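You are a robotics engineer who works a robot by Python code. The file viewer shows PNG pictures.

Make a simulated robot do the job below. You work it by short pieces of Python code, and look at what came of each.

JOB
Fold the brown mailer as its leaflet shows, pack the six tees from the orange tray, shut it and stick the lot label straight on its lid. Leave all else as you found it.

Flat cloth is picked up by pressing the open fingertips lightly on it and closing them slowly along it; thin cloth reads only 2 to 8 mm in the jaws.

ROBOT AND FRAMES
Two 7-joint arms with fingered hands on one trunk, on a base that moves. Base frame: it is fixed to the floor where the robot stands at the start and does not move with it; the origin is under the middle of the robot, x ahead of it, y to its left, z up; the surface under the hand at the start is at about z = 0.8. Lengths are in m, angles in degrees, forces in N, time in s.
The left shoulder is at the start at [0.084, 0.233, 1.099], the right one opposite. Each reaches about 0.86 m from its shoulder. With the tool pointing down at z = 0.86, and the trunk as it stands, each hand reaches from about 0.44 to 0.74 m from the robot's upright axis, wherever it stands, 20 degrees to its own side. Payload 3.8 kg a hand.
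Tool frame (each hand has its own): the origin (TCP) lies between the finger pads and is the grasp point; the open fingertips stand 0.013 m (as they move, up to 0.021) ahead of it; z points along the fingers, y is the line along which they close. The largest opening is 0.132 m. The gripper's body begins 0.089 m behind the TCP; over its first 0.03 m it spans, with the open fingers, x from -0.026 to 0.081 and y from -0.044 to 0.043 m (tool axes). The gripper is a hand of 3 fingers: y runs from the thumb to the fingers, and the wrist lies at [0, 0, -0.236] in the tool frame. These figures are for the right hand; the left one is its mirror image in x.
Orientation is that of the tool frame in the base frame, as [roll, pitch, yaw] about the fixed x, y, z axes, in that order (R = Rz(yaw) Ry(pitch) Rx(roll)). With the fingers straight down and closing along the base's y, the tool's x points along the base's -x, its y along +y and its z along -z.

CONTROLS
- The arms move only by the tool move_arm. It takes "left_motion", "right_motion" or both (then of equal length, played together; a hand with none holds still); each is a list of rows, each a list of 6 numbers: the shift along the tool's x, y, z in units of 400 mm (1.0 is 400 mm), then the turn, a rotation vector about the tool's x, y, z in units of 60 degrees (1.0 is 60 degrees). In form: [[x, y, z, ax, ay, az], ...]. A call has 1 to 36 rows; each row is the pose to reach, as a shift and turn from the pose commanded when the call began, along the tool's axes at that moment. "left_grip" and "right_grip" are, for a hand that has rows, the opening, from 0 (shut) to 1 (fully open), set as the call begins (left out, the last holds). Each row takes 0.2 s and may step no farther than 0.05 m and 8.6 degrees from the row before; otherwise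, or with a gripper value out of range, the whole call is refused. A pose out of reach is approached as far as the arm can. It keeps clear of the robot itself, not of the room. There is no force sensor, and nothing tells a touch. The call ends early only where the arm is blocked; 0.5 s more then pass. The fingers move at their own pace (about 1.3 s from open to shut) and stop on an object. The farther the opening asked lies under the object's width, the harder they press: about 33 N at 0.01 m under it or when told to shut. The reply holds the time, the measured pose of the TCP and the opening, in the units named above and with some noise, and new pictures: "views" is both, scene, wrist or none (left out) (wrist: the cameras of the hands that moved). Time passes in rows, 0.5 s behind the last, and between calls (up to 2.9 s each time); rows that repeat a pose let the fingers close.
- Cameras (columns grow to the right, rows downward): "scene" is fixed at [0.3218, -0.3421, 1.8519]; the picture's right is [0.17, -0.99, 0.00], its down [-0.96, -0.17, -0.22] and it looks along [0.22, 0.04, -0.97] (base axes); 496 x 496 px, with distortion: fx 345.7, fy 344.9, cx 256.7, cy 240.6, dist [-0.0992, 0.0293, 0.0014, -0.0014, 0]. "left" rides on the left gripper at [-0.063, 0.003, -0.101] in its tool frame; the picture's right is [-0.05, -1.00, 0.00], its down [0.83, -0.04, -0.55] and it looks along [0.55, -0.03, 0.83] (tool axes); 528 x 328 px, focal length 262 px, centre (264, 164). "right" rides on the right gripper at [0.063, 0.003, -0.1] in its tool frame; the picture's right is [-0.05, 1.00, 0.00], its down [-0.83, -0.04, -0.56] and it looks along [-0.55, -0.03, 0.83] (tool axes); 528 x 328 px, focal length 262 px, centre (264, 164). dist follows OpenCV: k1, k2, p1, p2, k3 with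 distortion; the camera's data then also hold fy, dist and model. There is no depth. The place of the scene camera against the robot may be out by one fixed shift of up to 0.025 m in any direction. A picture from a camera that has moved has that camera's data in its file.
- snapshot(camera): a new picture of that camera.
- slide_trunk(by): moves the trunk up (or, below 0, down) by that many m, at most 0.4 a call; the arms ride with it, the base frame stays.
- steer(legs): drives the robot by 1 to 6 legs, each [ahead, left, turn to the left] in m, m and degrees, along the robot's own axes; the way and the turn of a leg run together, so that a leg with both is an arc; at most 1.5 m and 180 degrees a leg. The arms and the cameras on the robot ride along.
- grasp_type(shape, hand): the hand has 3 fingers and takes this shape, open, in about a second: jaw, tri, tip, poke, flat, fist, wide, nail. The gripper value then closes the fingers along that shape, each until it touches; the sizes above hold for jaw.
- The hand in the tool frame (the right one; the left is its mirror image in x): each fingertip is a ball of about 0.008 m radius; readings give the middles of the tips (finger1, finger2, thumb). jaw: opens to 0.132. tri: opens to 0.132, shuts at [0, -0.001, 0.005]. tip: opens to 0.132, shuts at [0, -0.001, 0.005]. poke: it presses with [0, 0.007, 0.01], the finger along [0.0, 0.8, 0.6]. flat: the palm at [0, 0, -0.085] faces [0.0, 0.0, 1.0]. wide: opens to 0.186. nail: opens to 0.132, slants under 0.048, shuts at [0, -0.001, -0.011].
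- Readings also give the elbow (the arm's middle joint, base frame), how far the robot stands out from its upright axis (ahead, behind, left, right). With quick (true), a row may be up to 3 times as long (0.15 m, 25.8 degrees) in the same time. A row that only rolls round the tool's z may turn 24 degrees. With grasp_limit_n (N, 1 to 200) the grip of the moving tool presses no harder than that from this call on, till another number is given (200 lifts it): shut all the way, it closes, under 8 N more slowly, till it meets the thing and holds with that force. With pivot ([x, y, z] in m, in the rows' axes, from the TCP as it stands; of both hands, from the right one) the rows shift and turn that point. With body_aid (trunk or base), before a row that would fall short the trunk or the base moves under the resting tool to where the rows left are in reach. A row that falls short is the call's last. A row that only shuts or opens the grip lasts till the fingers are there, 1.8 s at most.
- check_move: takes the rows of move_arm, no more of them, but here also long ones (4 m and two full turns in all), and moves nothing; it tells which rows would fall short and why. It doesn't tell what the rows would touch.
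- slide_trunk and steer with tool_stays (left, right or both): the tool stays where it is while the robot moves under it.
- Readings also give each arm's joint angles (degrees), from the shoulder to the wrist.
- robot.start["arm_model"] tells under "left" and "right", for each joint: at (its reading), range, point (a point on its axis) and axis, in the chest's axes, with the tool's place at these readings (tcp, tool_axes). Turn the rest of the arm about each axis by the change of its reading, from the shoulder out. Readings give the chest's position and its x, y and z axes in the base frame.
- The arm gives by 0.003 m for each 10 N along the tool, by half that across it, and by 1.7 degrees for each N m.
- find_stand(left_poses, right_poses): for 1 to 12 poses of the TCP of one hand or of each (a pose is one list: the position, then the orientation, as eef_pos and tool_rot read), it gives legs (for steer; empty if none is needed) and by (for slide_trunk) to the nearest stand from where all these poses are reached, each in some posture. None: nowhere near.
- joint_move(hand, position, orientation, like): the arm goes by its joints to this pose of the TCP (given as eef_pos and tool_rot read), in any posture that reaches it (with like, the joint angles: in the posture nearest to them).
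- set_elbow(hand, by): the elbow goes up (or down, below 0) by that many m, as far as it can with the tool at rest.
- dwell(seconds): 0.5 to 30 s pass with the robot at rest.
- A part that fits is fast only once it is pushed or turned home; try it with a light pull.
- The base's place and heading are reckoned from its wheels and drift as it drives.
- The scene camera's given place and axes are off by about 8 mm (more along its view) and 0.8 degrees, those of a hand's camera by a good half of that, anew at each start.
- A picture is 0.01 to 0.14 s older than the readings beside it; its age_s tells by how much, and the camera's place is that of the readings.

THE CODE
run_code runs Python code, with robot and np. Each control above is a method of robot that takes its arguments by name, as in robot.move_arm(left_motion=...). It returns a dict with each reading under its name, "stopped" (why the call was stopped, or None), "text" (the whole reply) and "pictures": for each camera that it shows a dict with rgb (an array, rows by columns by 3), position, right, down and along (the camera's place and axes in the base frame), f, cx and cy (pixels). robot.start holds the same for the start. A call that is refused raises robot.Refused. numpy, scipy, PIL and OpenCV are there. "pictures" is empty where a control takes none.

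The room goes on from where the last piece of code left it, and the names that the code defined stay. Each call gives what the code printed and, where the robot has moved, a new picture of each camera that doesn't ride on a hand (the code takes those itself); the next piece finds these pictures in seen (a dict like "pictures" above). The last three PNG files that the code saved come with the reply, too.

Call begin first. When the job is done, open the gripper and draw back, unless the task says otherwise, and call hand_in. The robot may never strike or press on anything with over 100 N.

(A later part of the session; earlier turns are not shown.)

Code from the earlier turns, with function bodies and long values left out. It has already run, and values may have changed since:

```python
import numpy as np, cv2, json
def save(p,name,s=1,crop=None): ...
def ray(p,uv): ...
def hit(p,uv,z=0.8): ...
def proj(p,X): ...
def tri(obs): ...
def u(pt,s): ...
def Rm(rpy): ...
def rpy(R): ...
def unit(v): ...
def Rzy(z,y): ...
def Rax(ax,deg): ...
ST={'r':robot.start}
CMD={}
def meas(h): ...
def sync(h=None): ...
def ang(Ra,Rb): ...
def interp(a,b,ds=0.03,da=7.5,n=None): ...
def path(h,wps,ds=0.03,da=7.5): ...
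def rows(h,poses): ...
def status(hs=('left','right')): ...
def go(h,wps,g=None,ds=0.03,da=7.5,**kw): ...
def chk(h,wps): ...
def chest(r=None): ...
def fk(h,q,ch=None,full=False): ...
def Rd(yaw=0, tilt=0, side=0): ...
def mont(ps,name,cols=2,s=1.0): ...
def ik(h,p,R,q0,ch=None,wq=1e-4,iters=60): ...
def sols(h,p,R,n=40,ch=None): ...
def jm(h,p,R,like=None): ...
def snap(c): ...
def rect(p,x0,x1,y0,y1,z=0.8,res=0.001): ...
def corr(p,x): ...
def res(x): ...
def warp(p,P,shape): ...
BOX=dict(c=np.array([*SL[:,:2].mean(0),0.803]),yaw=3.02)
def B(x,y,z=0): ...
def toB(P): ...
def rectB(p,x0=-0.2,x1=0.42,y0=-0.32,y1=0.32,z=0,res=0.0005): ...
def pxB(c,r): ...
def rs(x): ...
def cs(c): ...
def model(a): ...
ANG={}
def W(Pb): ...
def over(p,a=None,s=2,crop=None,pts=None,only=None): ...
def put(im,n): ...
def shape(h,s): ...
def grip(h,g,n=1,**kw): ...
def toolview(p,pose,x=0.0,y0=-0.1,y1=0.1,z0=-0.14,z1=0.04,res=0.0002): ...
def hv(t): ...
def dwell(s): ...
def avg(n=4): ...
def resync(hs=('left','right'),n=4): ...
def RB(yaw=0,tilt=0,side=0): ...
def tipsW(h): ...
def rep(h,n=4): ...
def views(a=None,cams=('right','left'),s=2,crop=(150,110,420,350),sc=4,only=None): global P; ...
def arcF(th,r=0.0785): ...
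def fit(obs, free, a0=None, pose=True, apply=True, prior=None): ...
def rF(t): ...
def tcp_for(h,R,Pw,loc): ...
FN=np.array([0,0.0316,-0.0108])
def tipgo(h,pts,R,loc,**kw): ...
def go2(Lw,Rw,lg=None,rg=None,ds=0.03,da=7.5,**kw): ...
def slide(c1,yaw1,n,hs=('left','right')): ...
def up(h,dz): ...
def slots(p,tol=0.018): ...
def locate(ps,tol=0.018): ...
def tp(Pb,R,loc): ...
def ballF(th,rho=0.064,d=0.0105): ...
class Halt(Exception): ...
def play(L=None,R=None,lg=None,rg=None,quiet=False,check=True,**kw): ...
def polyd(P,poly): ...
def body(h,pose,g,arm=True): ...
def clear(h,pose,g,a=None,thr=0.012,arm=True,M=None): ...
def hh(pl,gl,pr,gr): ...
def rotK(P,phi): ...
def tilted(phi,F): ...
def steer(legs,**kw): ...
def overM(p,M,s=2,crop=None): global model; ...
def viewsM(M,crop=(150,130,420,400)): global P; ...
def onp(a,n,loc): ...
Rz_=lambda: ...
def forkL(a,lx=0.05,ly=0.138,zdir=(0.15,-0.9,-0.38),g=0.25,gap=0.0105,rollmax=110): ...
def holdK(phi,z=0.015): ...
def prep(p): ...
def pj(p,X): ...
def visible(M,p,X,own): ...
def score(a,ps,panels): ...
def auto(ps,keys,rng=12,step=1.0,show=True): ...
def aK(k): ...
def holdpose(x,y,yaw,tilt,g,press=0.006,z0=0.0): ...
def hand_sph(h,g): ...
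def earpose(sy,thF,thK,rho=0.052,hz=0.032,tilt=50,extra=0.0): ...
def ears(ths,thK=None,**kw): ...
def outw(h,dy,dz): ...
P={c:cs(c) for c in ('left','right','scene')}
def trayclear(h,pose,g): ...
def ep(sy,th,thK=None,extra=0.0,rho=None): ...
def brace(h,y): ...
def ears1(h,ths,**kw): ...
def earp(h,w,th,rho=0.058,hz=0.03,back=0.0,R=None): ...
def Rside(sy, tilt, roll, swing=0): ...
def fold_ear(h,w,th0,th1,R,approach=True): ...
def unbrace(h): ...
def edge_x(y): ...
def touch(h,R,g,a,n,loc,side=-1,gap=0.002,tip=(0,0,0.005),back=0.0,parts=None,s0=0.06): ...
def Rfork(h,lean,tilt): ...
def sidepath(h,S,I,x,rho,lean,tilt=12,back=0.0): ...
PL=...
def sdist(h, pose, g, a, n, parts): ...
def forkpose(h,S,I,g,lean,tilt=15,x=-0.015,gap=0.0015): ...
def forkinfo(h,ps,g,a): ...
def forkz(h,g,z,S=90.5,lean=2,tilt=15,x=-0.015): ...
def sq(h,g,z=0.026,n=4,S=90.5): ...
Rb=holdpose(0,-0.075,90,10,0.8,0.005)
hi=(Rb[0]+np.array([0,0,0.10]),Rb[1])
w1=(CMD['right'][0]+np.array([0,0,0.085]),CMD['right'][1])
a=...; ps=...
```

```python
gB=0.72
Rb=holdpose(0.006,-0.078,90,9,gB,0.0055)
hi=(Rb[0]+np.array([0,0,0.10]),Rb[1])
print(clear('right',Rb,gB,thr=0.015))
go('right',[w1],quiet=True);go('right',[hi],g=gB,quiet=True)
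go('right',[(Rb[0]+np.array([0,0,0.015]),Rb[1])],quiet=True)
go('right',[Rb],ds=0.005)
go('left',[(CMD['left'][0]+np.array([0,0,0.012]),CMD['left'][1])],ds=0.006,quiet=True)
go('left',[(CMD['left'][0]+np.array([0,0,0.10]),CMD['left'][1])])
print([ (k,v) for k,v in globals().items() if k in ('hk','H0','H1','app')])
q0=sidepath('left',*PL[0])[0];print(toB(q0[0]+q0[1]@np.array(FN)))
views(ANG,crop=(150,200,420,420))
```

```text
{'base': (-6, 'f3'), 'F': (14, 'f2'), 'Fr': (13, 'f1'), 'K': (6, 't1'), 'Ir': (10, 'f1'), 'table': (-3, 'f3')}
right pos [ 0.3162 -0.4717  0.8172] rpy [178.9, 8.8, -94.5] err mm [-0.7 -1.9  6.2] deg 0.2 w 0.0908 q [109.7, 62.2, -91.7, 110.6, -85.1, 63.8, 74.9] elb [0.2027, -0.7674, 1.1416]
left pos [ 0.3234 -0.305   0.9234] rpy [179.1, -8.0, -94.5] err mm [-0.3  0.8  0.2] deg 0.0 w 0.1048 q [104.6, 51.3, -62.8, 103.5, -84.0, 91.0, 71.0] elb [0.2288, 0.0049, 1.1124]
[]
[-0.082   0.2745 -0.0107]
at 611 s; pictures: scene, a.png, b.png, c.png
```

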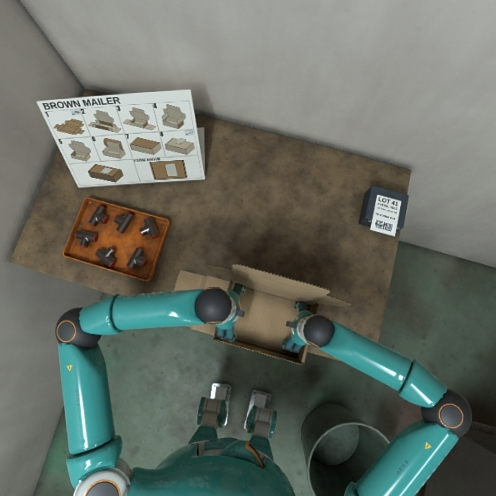

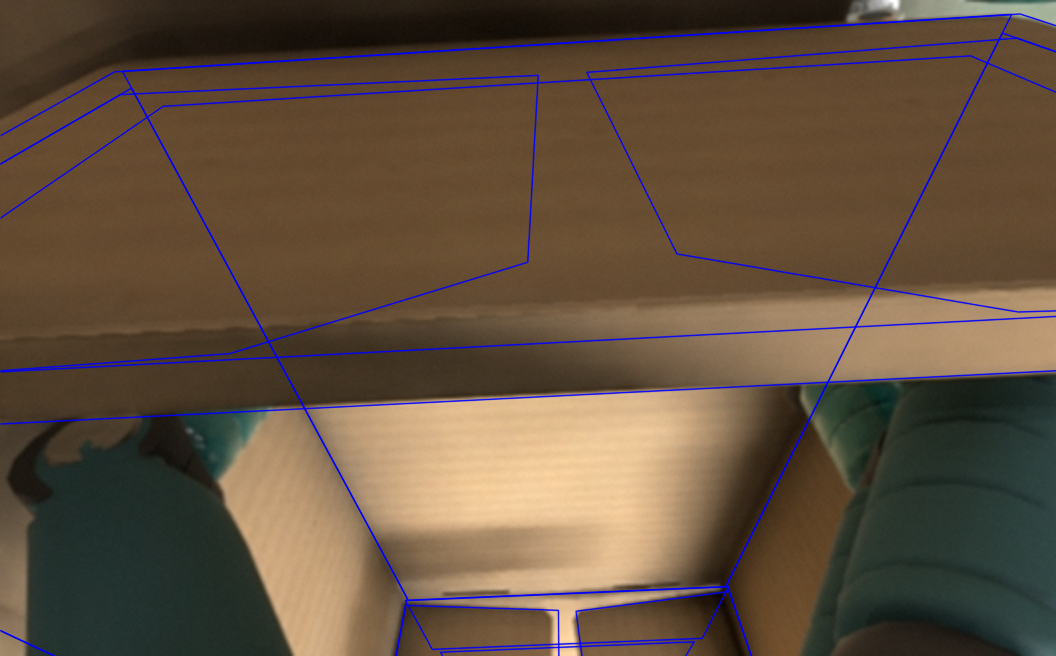

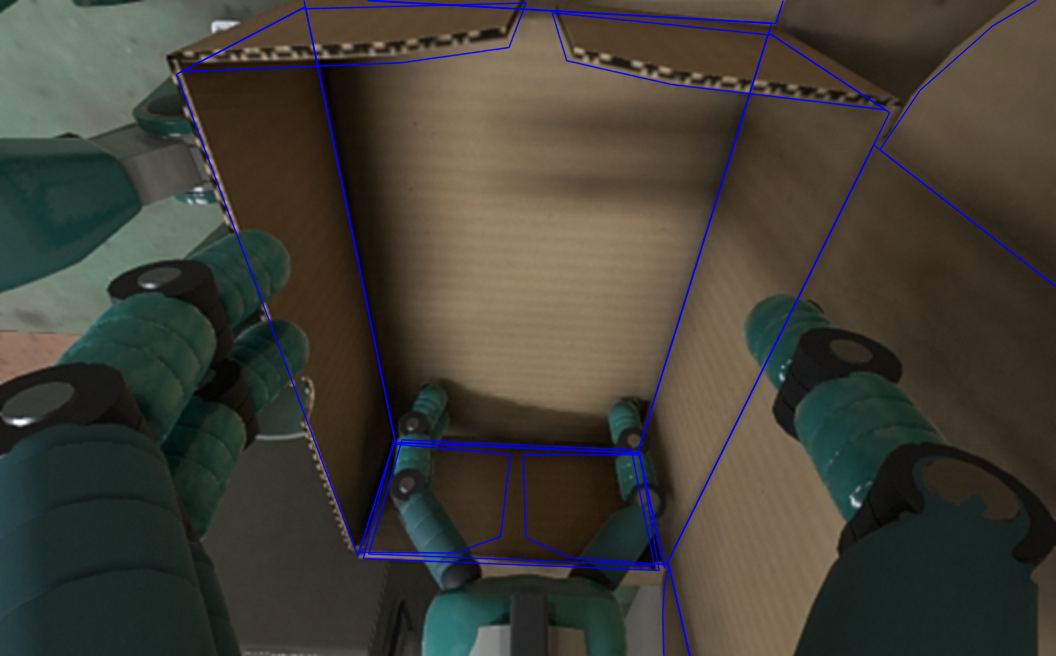

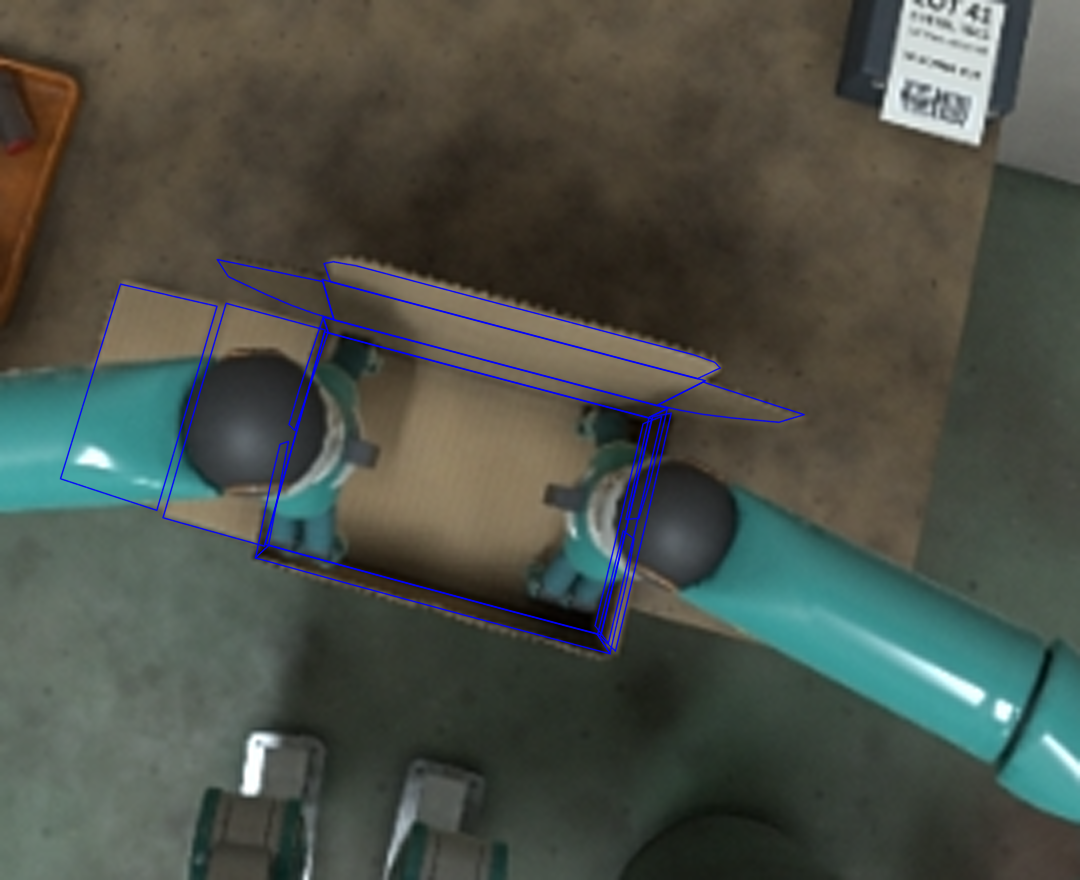

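```python
ANG.update(F=85.5)
Rh=Rfork('left',28,0)
A0=tp((-0.083,0.315,0.05),Rh,FN)
w1=(CMD['left'][0]+Rz_()@np.array([-0.04,0.12,0.0]),CMD['left'][1])
print(chk('left',[w1,A0]))
for q in path('left',[w1,A0],0.03,15): print(clear('left',q,0.8,thr=0.015),end=' | ')
print([np.round(fk('left',ik('left',*q,ST['r']['left_joint angles'])[0],None,True)[2][3],3) for q in (w1,A0)])
go('left',[w1,A0])
shape('left','nail');grip('left',0.36,3)
views(ANG,crop=(130,200,400,420),cams=('left',))
```

```text
every row is in reach
left fingertips at the last pose, as now bent (base frame): [[0.272, -0.053, 0.826], [0.248, -0.051, 0.826], [0.252, -0.16, 0.884]]
{} | {} | {} | {} | {} | {} | {} | {} | {} | {} | {} | {} | [array([0.154, 0.109, 1.123]), array([0.031, 0.183, 1.13 ])]
left pos [ 0.2559 -0.1028  0.8584] rpy [-152.1, -0.2, 175.6] err mm [-0.3  1.1  0.1] deg 0.2 w 0.1048 q [64.7, 95.5, -48.0, 119.0, -64.3, 62.6, -59.9] elb [0.0323, 0.1806, 1.1263]
left nail 0.129 [[-0.0118, 0.0739, 0.0052], [0.0116, 0.0747, 0.0048], [-0.0006, -0.0753, 0.0035]]
left g 0.36 w 0.0487 [[-0.0118, 0.0318, -0.0111], [0.0121, 0.032, -0.0107], [0.0001, -0.0328, -0.0116]]
at 619 s; pictures: scene, a.png, c.png
```

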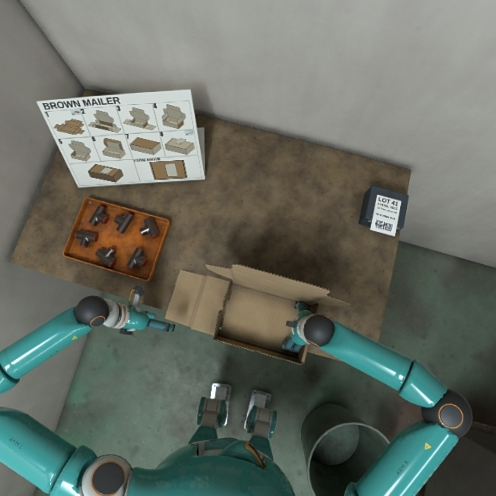

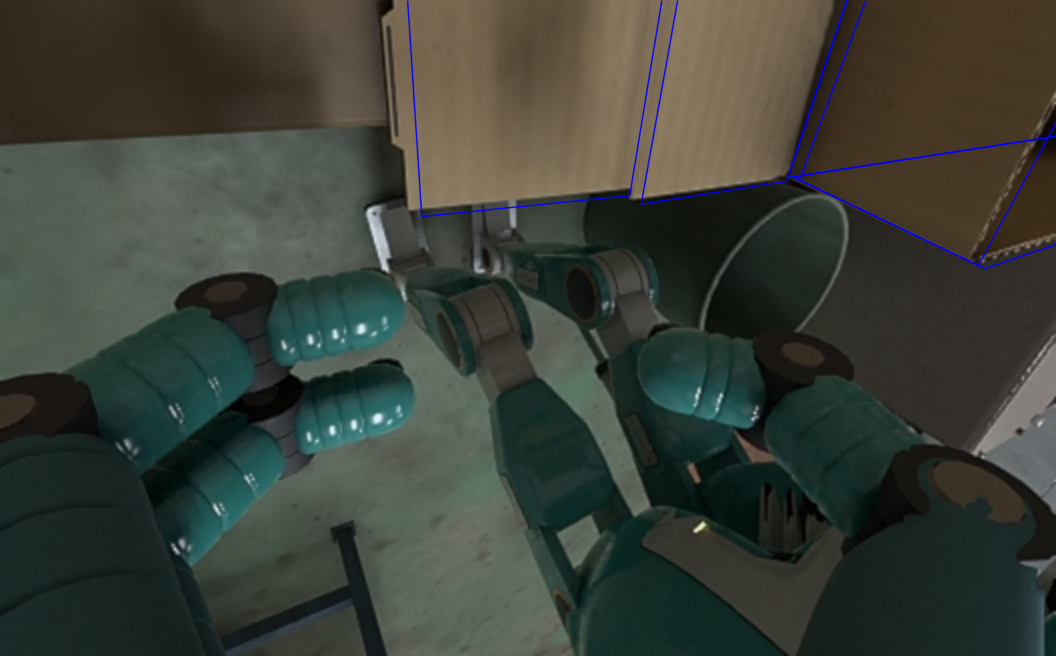

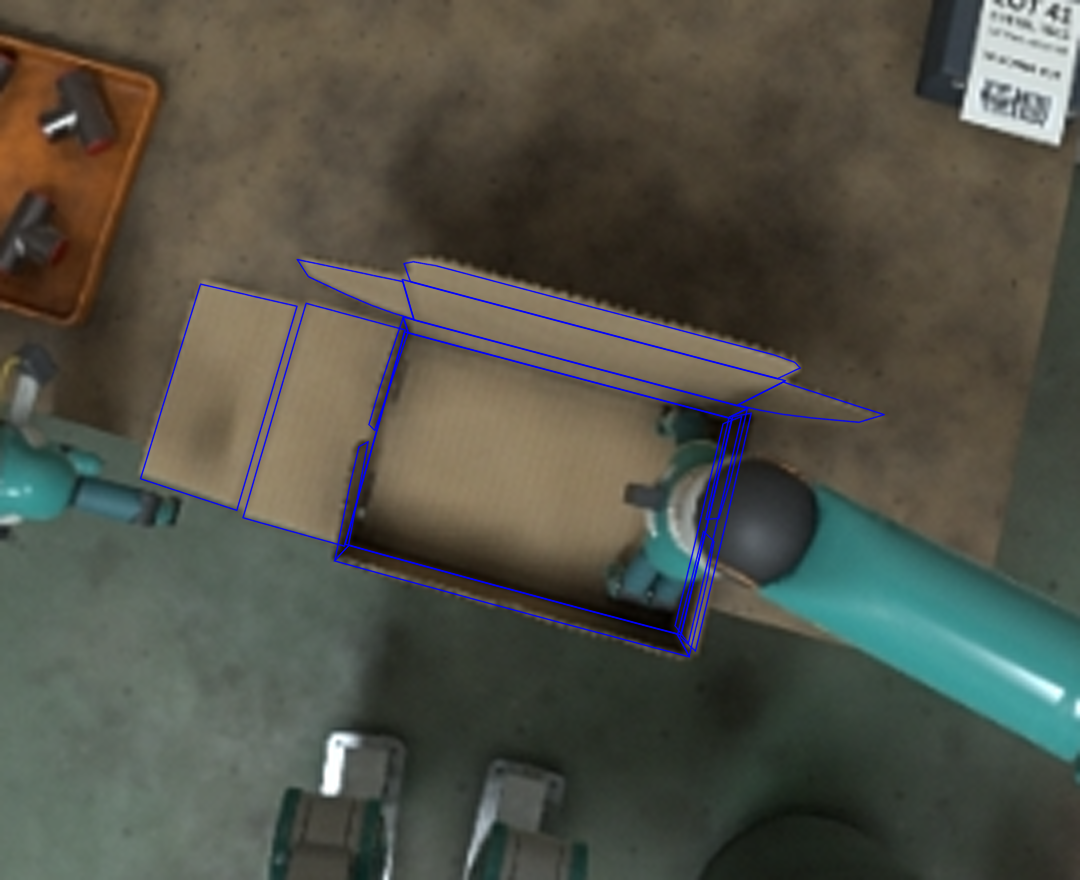

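```python
p=P['left']
for uv,z in (((408,209),0.803),((396,152),0.803),((380,126),0.80),((200,135),0.80),((10,144),0.80),((630,195),0.803)):
    print(uv,np.round(toB(hit(p,u(uv,2),z)),4))
```

```text
(408, 209) [[-0.0733  0.2928  0.    ]]
(396, 152) [[-0.057   0.2948  0.    ]]
(380, 126) [[-0.0509  0.2977 -0.003 ]]
(200, 135) [[-0.0503  0.339  -0.003 ]]
(10, 144) [[-0.0498  0.3726 -0.003 ]]
(630, 195) [[-0.079   0.2122  0.    ]]
at 619 s; pictures: none, as the robot has not moved
```

```python
PLL=[(0,0,-0.078,0.062,28,0),(8,3,-0.077,0.062,28,0)]+PL[2:]
go('left',[tp((-0.079,0.312,0.01),Rh,FN),tp((-0.079,0.312,-0.0145),Rh,FN)],ds=0.012)
go('left',[tp((-0.078,0.2765,-0.0145),Rh,FN)],ds=0.008)
put(over(cs('left'),ANG,2),'b.png')
go('left',[sidepath('left',*q)[0] for q in PLL[:4]],ds=0.008)
views(dict(ANG,Sl=30,Il=10),crop=(130,200,400,420),cams=('left',))
```

```text
left pos [ 0.26   -0.1065  0.7935] rpy [-152.1, -0.2, 175.6] err mm [ 0.   0.7 -0.3] deg 0.2 w 0.0487 q [61.7, 90.0, -52.7, 116.3, -71.1, 57.4, -61.0] elb [0.0467, 0.1792, 1.0884]
left pos [ 0.2585 -0.1417  0.7939] rpy [-152.1, -0.2, 175.6] err mm [0.3 1.  0.1] deg 0.2 w 0.0487 q [65.2, 86.0, -55.2, 118.9, -76.2, 57.1, -52.9] elb [0.0634, 0.1755, 1.0802]
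left pos [ 0.306  -0.1691  0.8771] rpy [-155.0, 9.1, 179.8] err mm [-0.1  1.3 -0.7] deg 0.3 w 0.0489 q [75.7, 85.2, -50.4, 122.6, -82.5, 61.9, -37.8] elb [0.084, 0.1614, 1.1017]
at 626 s; pictures: scene, b.png, a.png, c.png
```

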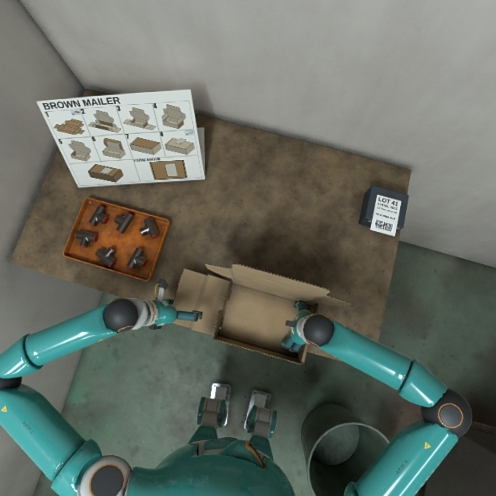

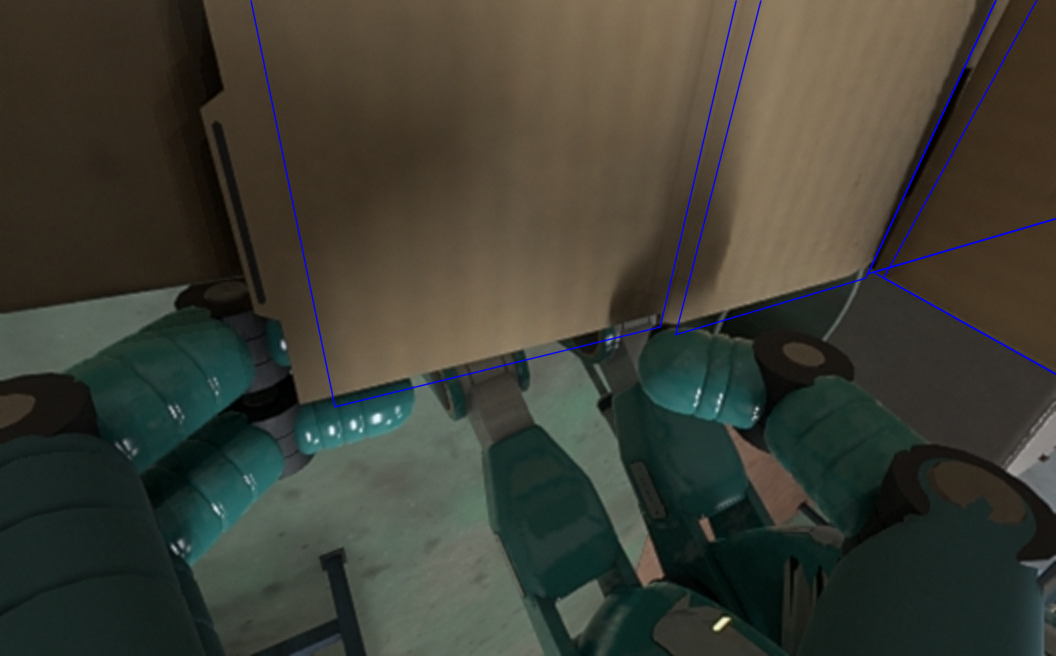

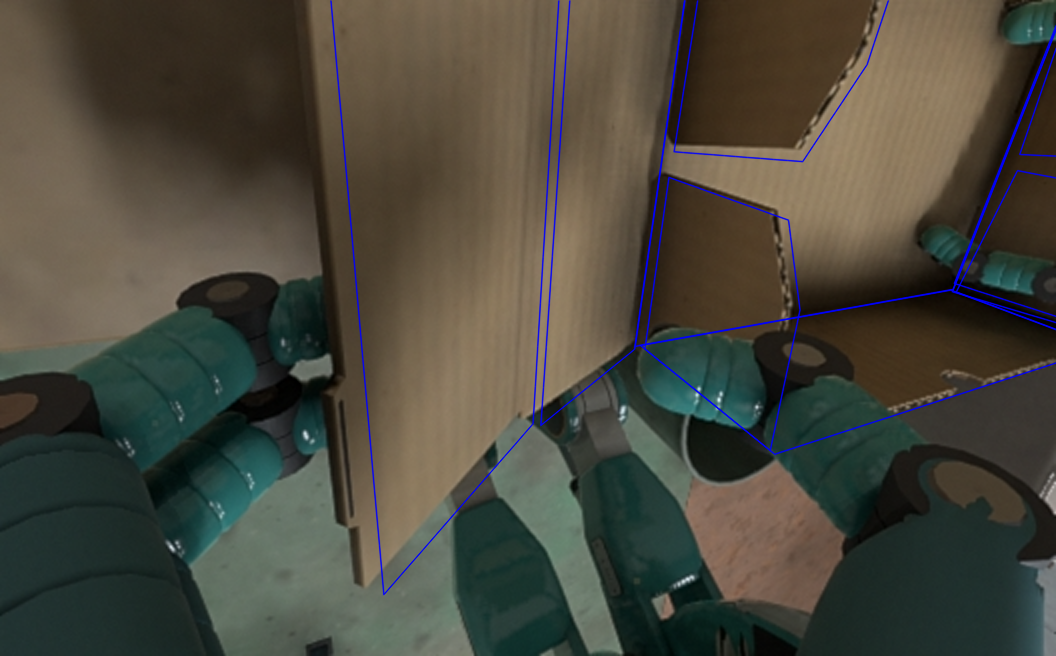

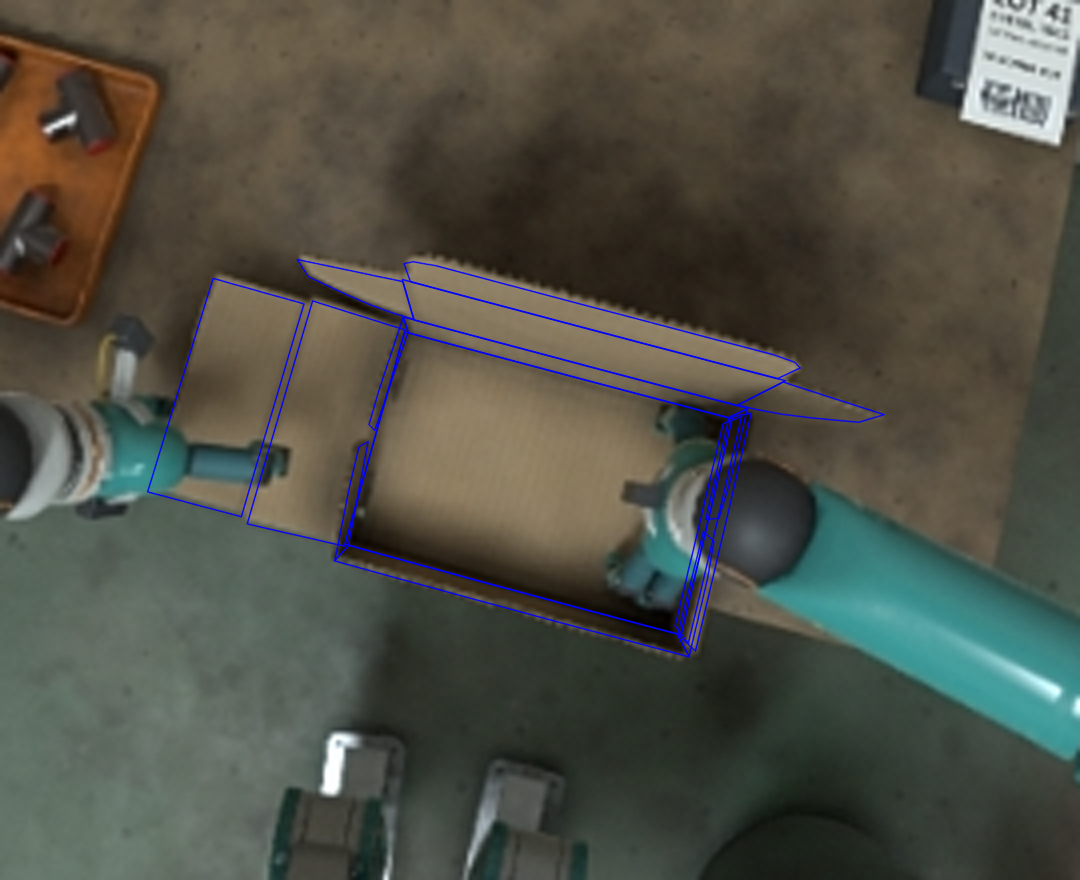

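```python
ANG.update(K=86.5)
go('left',[sidepath('left',*q)[0] for q in PLL[4:10]],ds=0.012)
views(dict(ANG,Sl=91,Il=80),crop=(150,200,420,420))
```

```text
left pos [ 0.3033 -0.3449  0.9052] rpy [-164.5, 14.5, 179.3] err mm [0.  1.3 0.3] deg 0.2 w 0.0477 q [98.6, 51.3, -61.4, 121.1, -104.1, 82.1, -1.9] elb [0.2226, 0.0128, 1.0862]
at 631 s; pictures: scene, a.png, b.png, c.png
```

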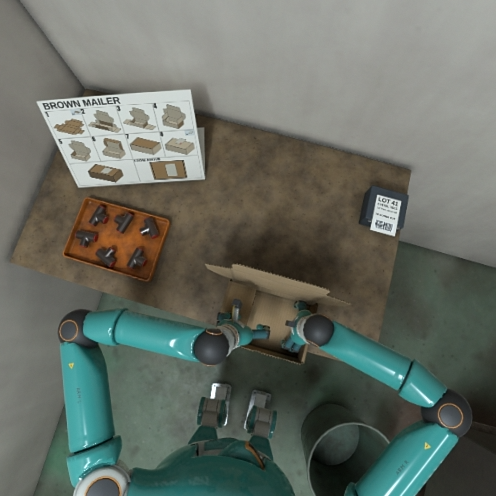

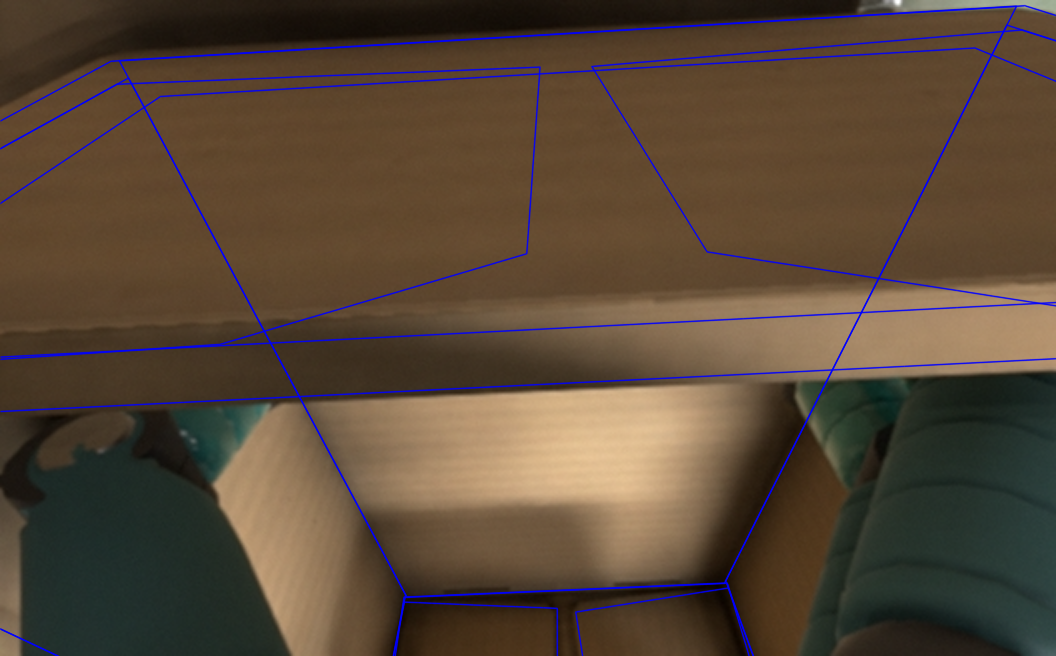

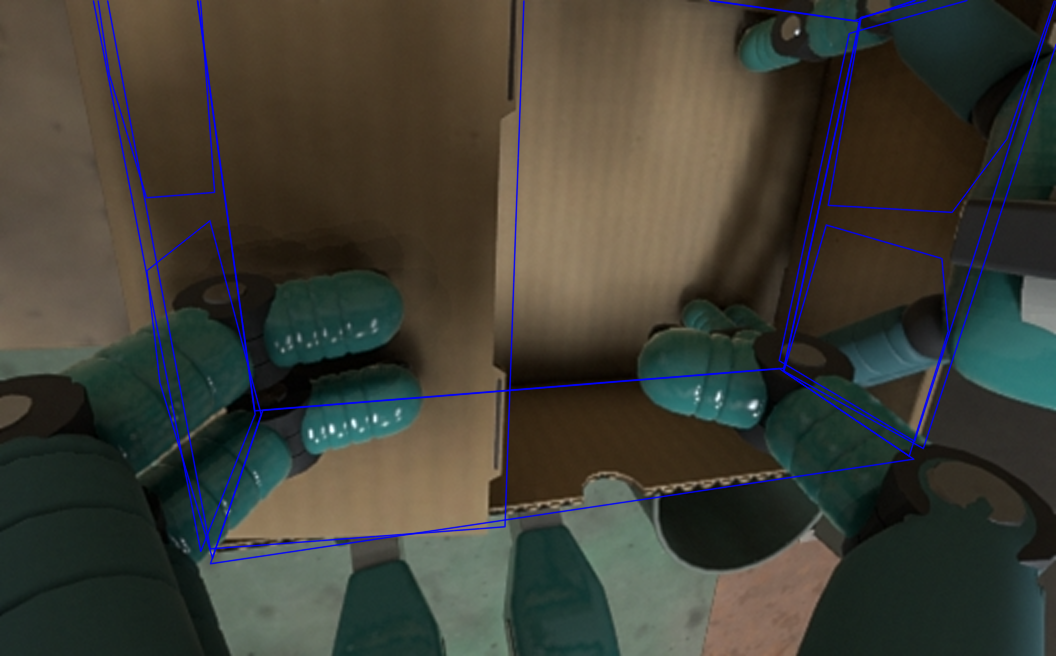

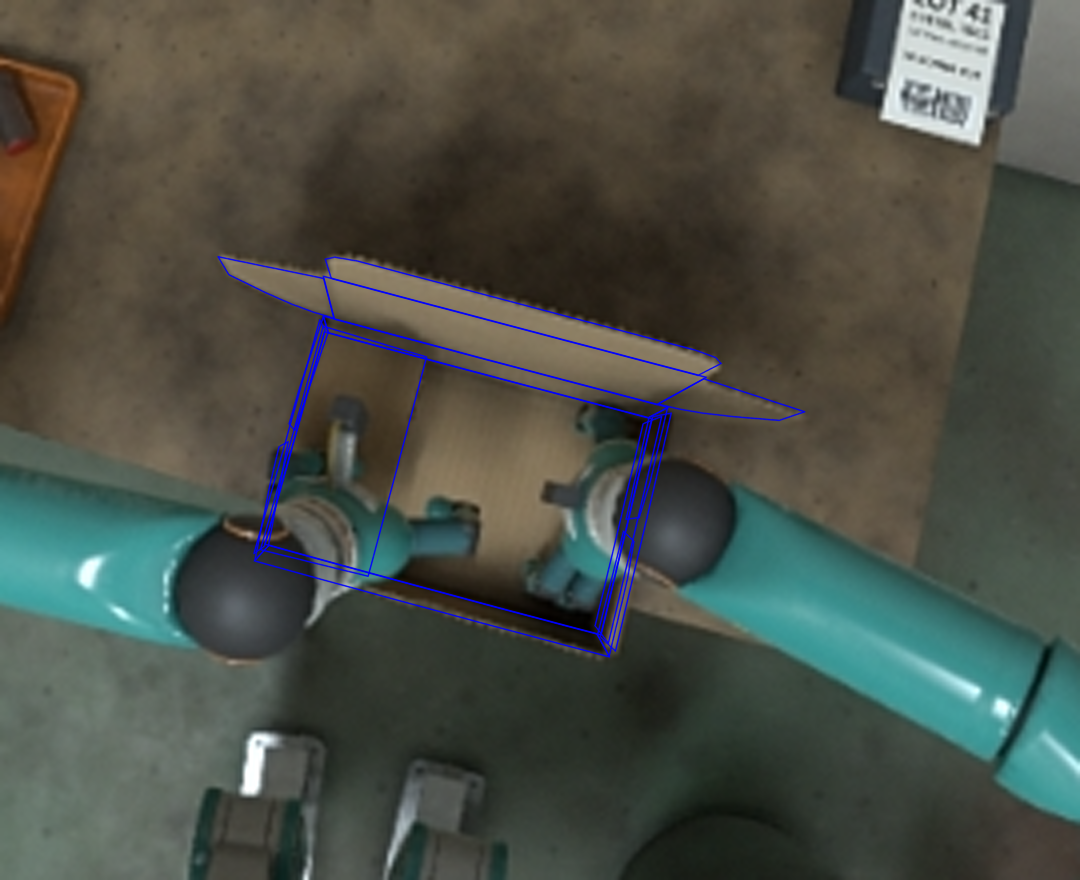

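```python
go('left',[sidepath('left',*q)[0] for q in PLL[10:12]],ds=0.007)
put(over(cs('left'),dict(ANG,Sl=91,Il=115),2),'b.png')
Q=[(91,100,-0.02,0.048,5,15),(88,85,-0.02,0.048,15,15),(78,74,-0.02,0.048,20,15),(66,68,-0.02,0.048,25,15),(60,62,-0.02,0.048,28,15)]
wp=[sidepath('left',*q)[0] for q in Q]
wp.append((wp[-1][0]+Rz_()@np.array([0,0.035,0.04]),wp[-1][1]))
go('left',wp,ds=0.012)
ANG.update(Sl=66,Il=67)
views(ANG,crop=(150,200,420,420),cams=('left',))
```

```text
left pos [ 0.304  -0.3472  0.8628] rpy [174.6, 14.9, 174.0] err mm [ 0.9  1.7 -0.6] deg 0.3 w 0.0488 q [106.7, 38.5, -73.7, 112.8, -106.9, 95.3, 1.3] elb [0.2488, -0.0662, 1.0931]
left pos [ 0.3117 -0.2349  0.9695] rpy [-151.6, 13.0, -177.2] err mm [-0.2  0.8 -0.7] deg 0.5 w 0.0486 q [87.6, 78.7, -46.2, 125.1, -83.2, 68.5, -22.1] elb [0.1258, 0.1349, 1.1169]
at 637 s; pictures: scene, b.png, a.png, c.png
```

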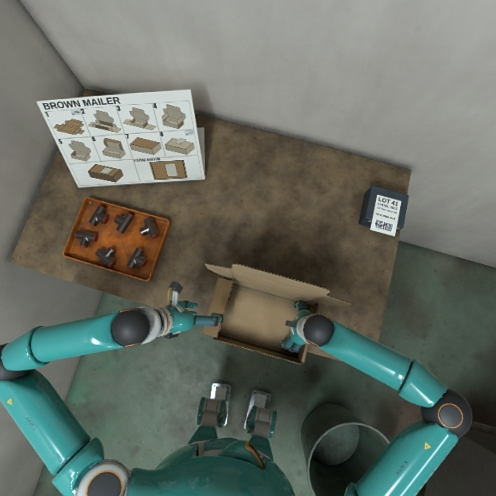

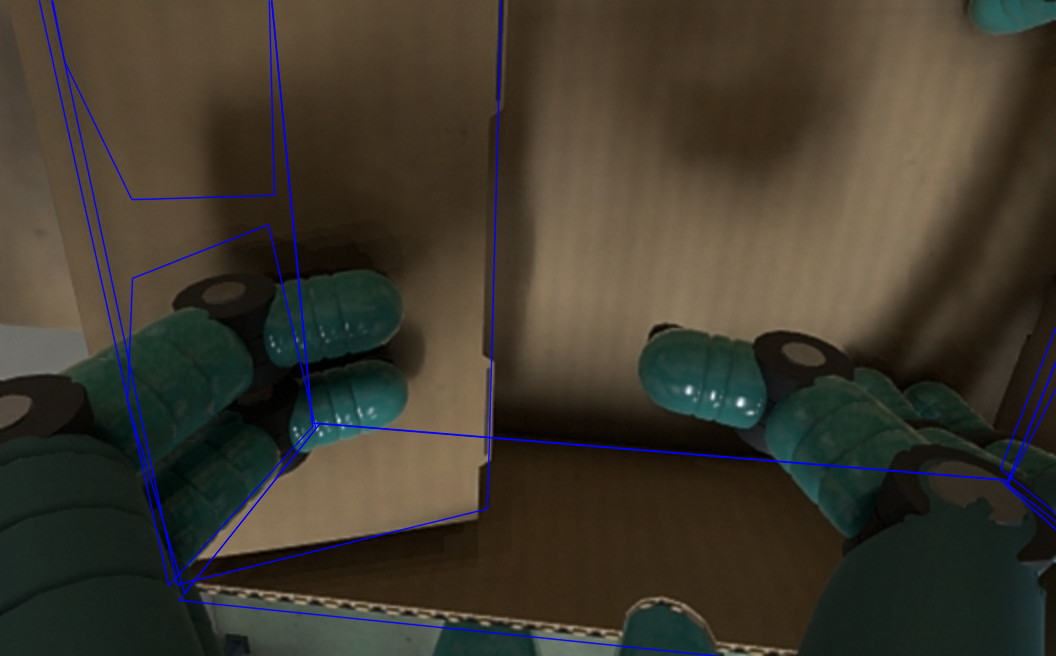

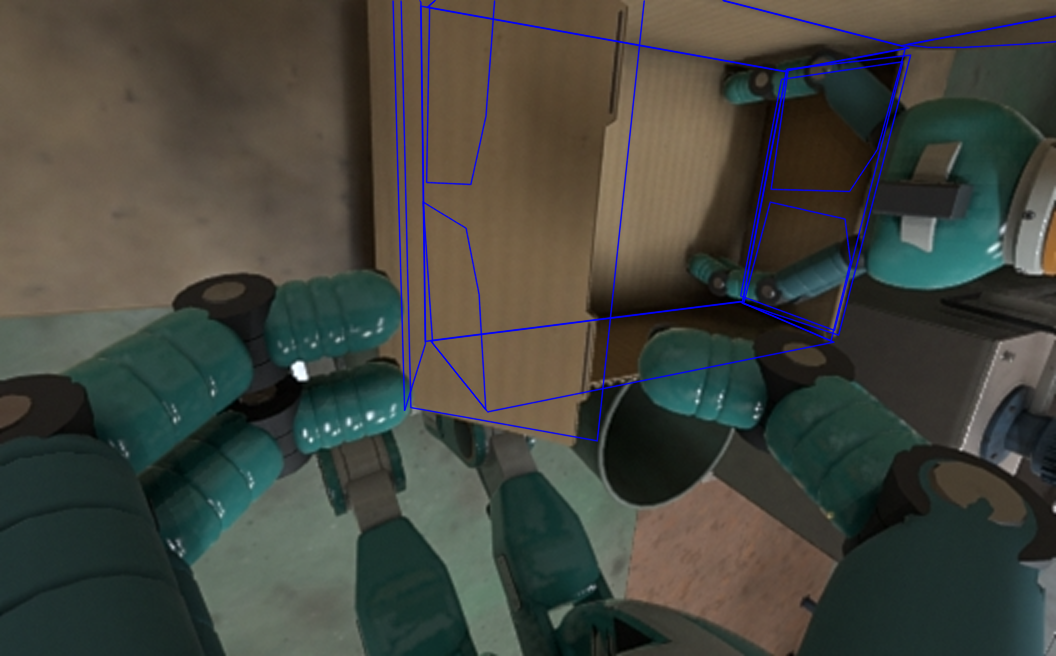

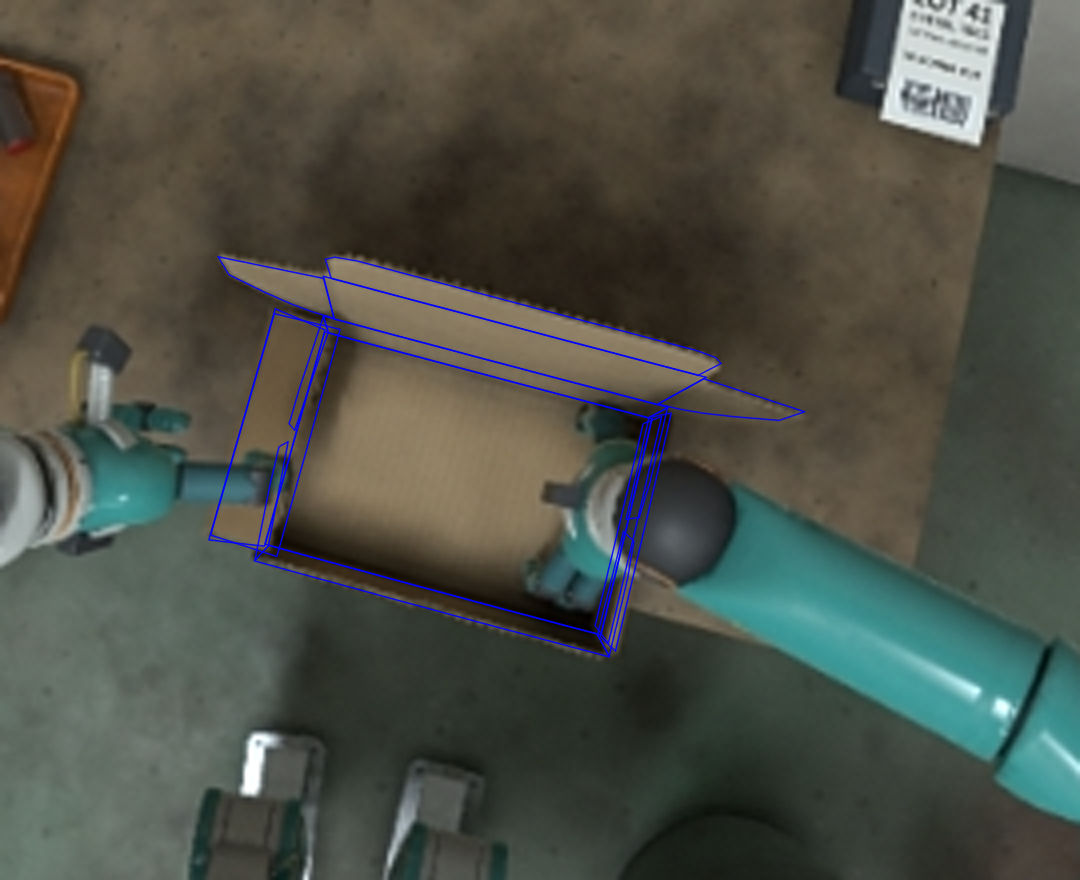

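```python
BOX['c']=BOX['c']+Rz_()@np.array([0.001,0.003,0])
shape('left','jaw');grip('left',0.35,3)
g=0.35
Q=[(66,67,48),(75,75,44),(88,85,40),(91,95,35),(91,110,25),(91,125,15),(91,135,8),(91,146,3)]
wp=[forkpose('left',S,I,g,l)[0] for S,I,l in Q]
p0=(wp[0][0]-wp[0][1][:,2]*0.025,wp[0][1])
print(chk('left',[p0]+wp))
print([hh(q,g,CMD['right'],gB)[0] for q in wp])
go('left',[p0])
go('left',wp,ds=0.01)
views(dict(ANG,Sl=91,Il=146),crop=(150,200,420,420))
```

```text
left jaw 0.1294 [[-0.012, 0.0705, 0.0051], [0.012, 0.0703, 0.0056], [0.0002, -0.0728, 0.0058]]
left g 0.35 w 0.0456 [[-0.0118, 0.0313, 0.0054], [0.0118, 0.0301, 0.0039], [0.0003, -0.0319, 0.0048]]
every row is in reach
left fingertips at the last pose, as now bent (base frame): [[0.327, -0.25, 0.83], [0.304, -0.249, 0.824], [0.31, -0.312, 0.831]]
[164, 148, 134, 126, 112, 102, 99, 104]
left pos [ 0.3108 -0.2133  0.9179] rpy [-131.4, 10.0, -173.1] err mm [ 0.4  0.1 -0.6] deg 0.4 w 0.046 q [61.6, 86.5, -39.5, 122.4, -67.4, 42.9, -47.7] elb [0.0548, 0.1744, 1.0888]
left pos [ 0.3106 -0.2788  0.8353] rpy [-176.9, 15.0, 176.3] err mm [-1.1  1.4  2.1] deg 0.0 w 0.047 q [93.9, 54.1, -68.6, 121.7, -112.0, 85.5, -5.9] elb [0.2095, 0.028, 1.0644]
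at 645 s; pictures: scene, a.png, b.png, c.png
```

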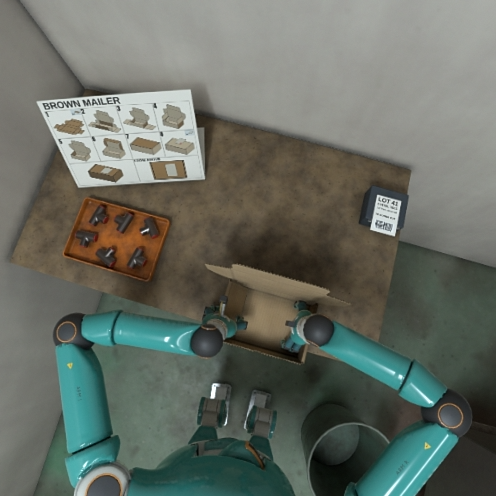

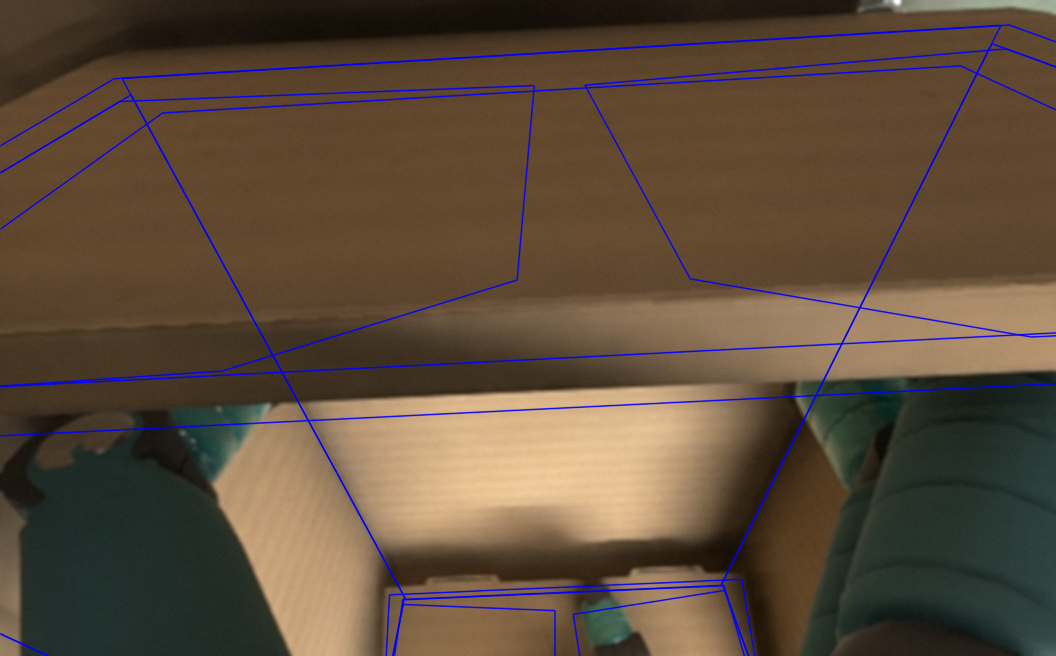

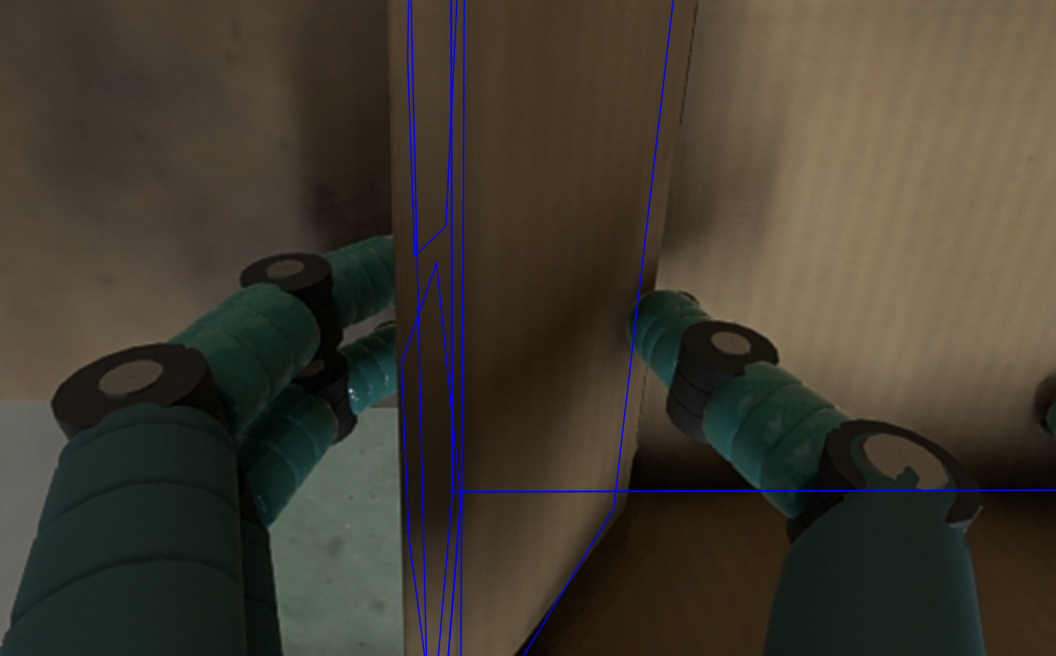

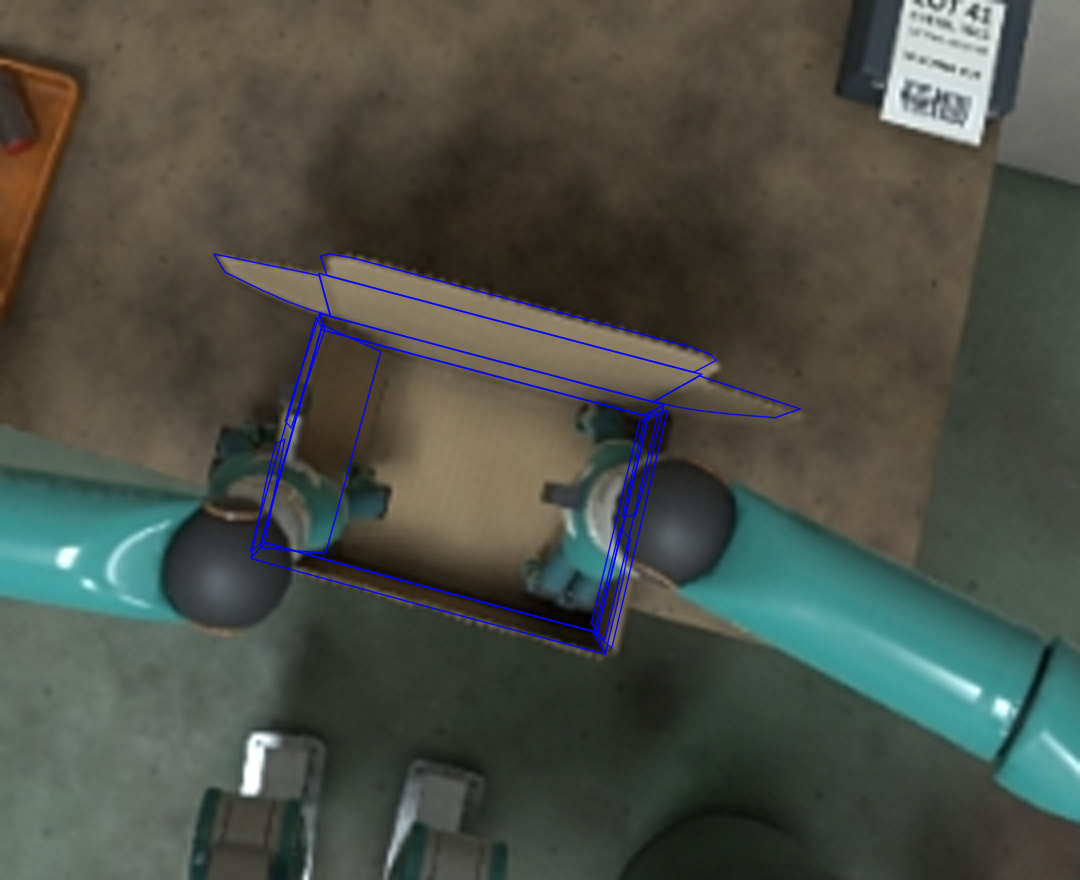

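```python
def sq2(h,g0,g1,z,n=5):
    ps=[forkz(h,g,z) for g in np.linspace(g0,g1,n)[1:]]+[forkz(h,g1,z)]*3
    play(R=ps,rg=g1,quiet=True) if h=='right' else play(L=ps,lg=g1,quiet=True)
    f=np.array(ST['r'][h+'_fingertips']);m=meas(h);Tb=toB(f@m[1].T+m[0])
    print('g',g1,'w',ST['r'][h+'_width'],'tips y',f[:,1],'box y',np.round(Tb[:,1],4),'err',np.round((m[0]-CMD[h][0])*1000,1))
sq2('left',0.35,0.27,0.030);sq2('left',0.27,0.20,0.028);sq2('left',0.20,0.15,0.026)
for g in (0.10,0.10): sq('left',g)
views(dict(ANG,Sl=91,Il=175),crop=(150,200,420,420))
```

```text
g 0.27 w 0.0304 tips y [ 0.0225  0.0228 -0.0235] box y [0.1363 0.1364 0.0903] err [-0.7  2.5 -0.1]
g 0.2 w 0.0282 tips y [ 0.0192  0.0215 -0.0235] box y [0.1359 0.138  0.0932] err [-0.4  0.7 -1.1]
g 0.15 w 0.0238 tips y [ 0.0153  0.0172 -0.0195] box y [0.1359 0.1376 0.1011] err [ 0.1  1.2 -0. ]
g 0.1 w 0.0141 tips y [ 0.011   0.0109 -0.0109] box y [0.1345 0.1342 0.1125] err [-2.   2.6  0.4]
g 0.1 w 0.0128 tips y [ 0.0135  0.0133 -0.0164] box y [0.1413 0.1409 0.1113] err [-1.3  1.6 -1. ]
at 653 s; pictures: scene, a.png, b.png, c.png
```

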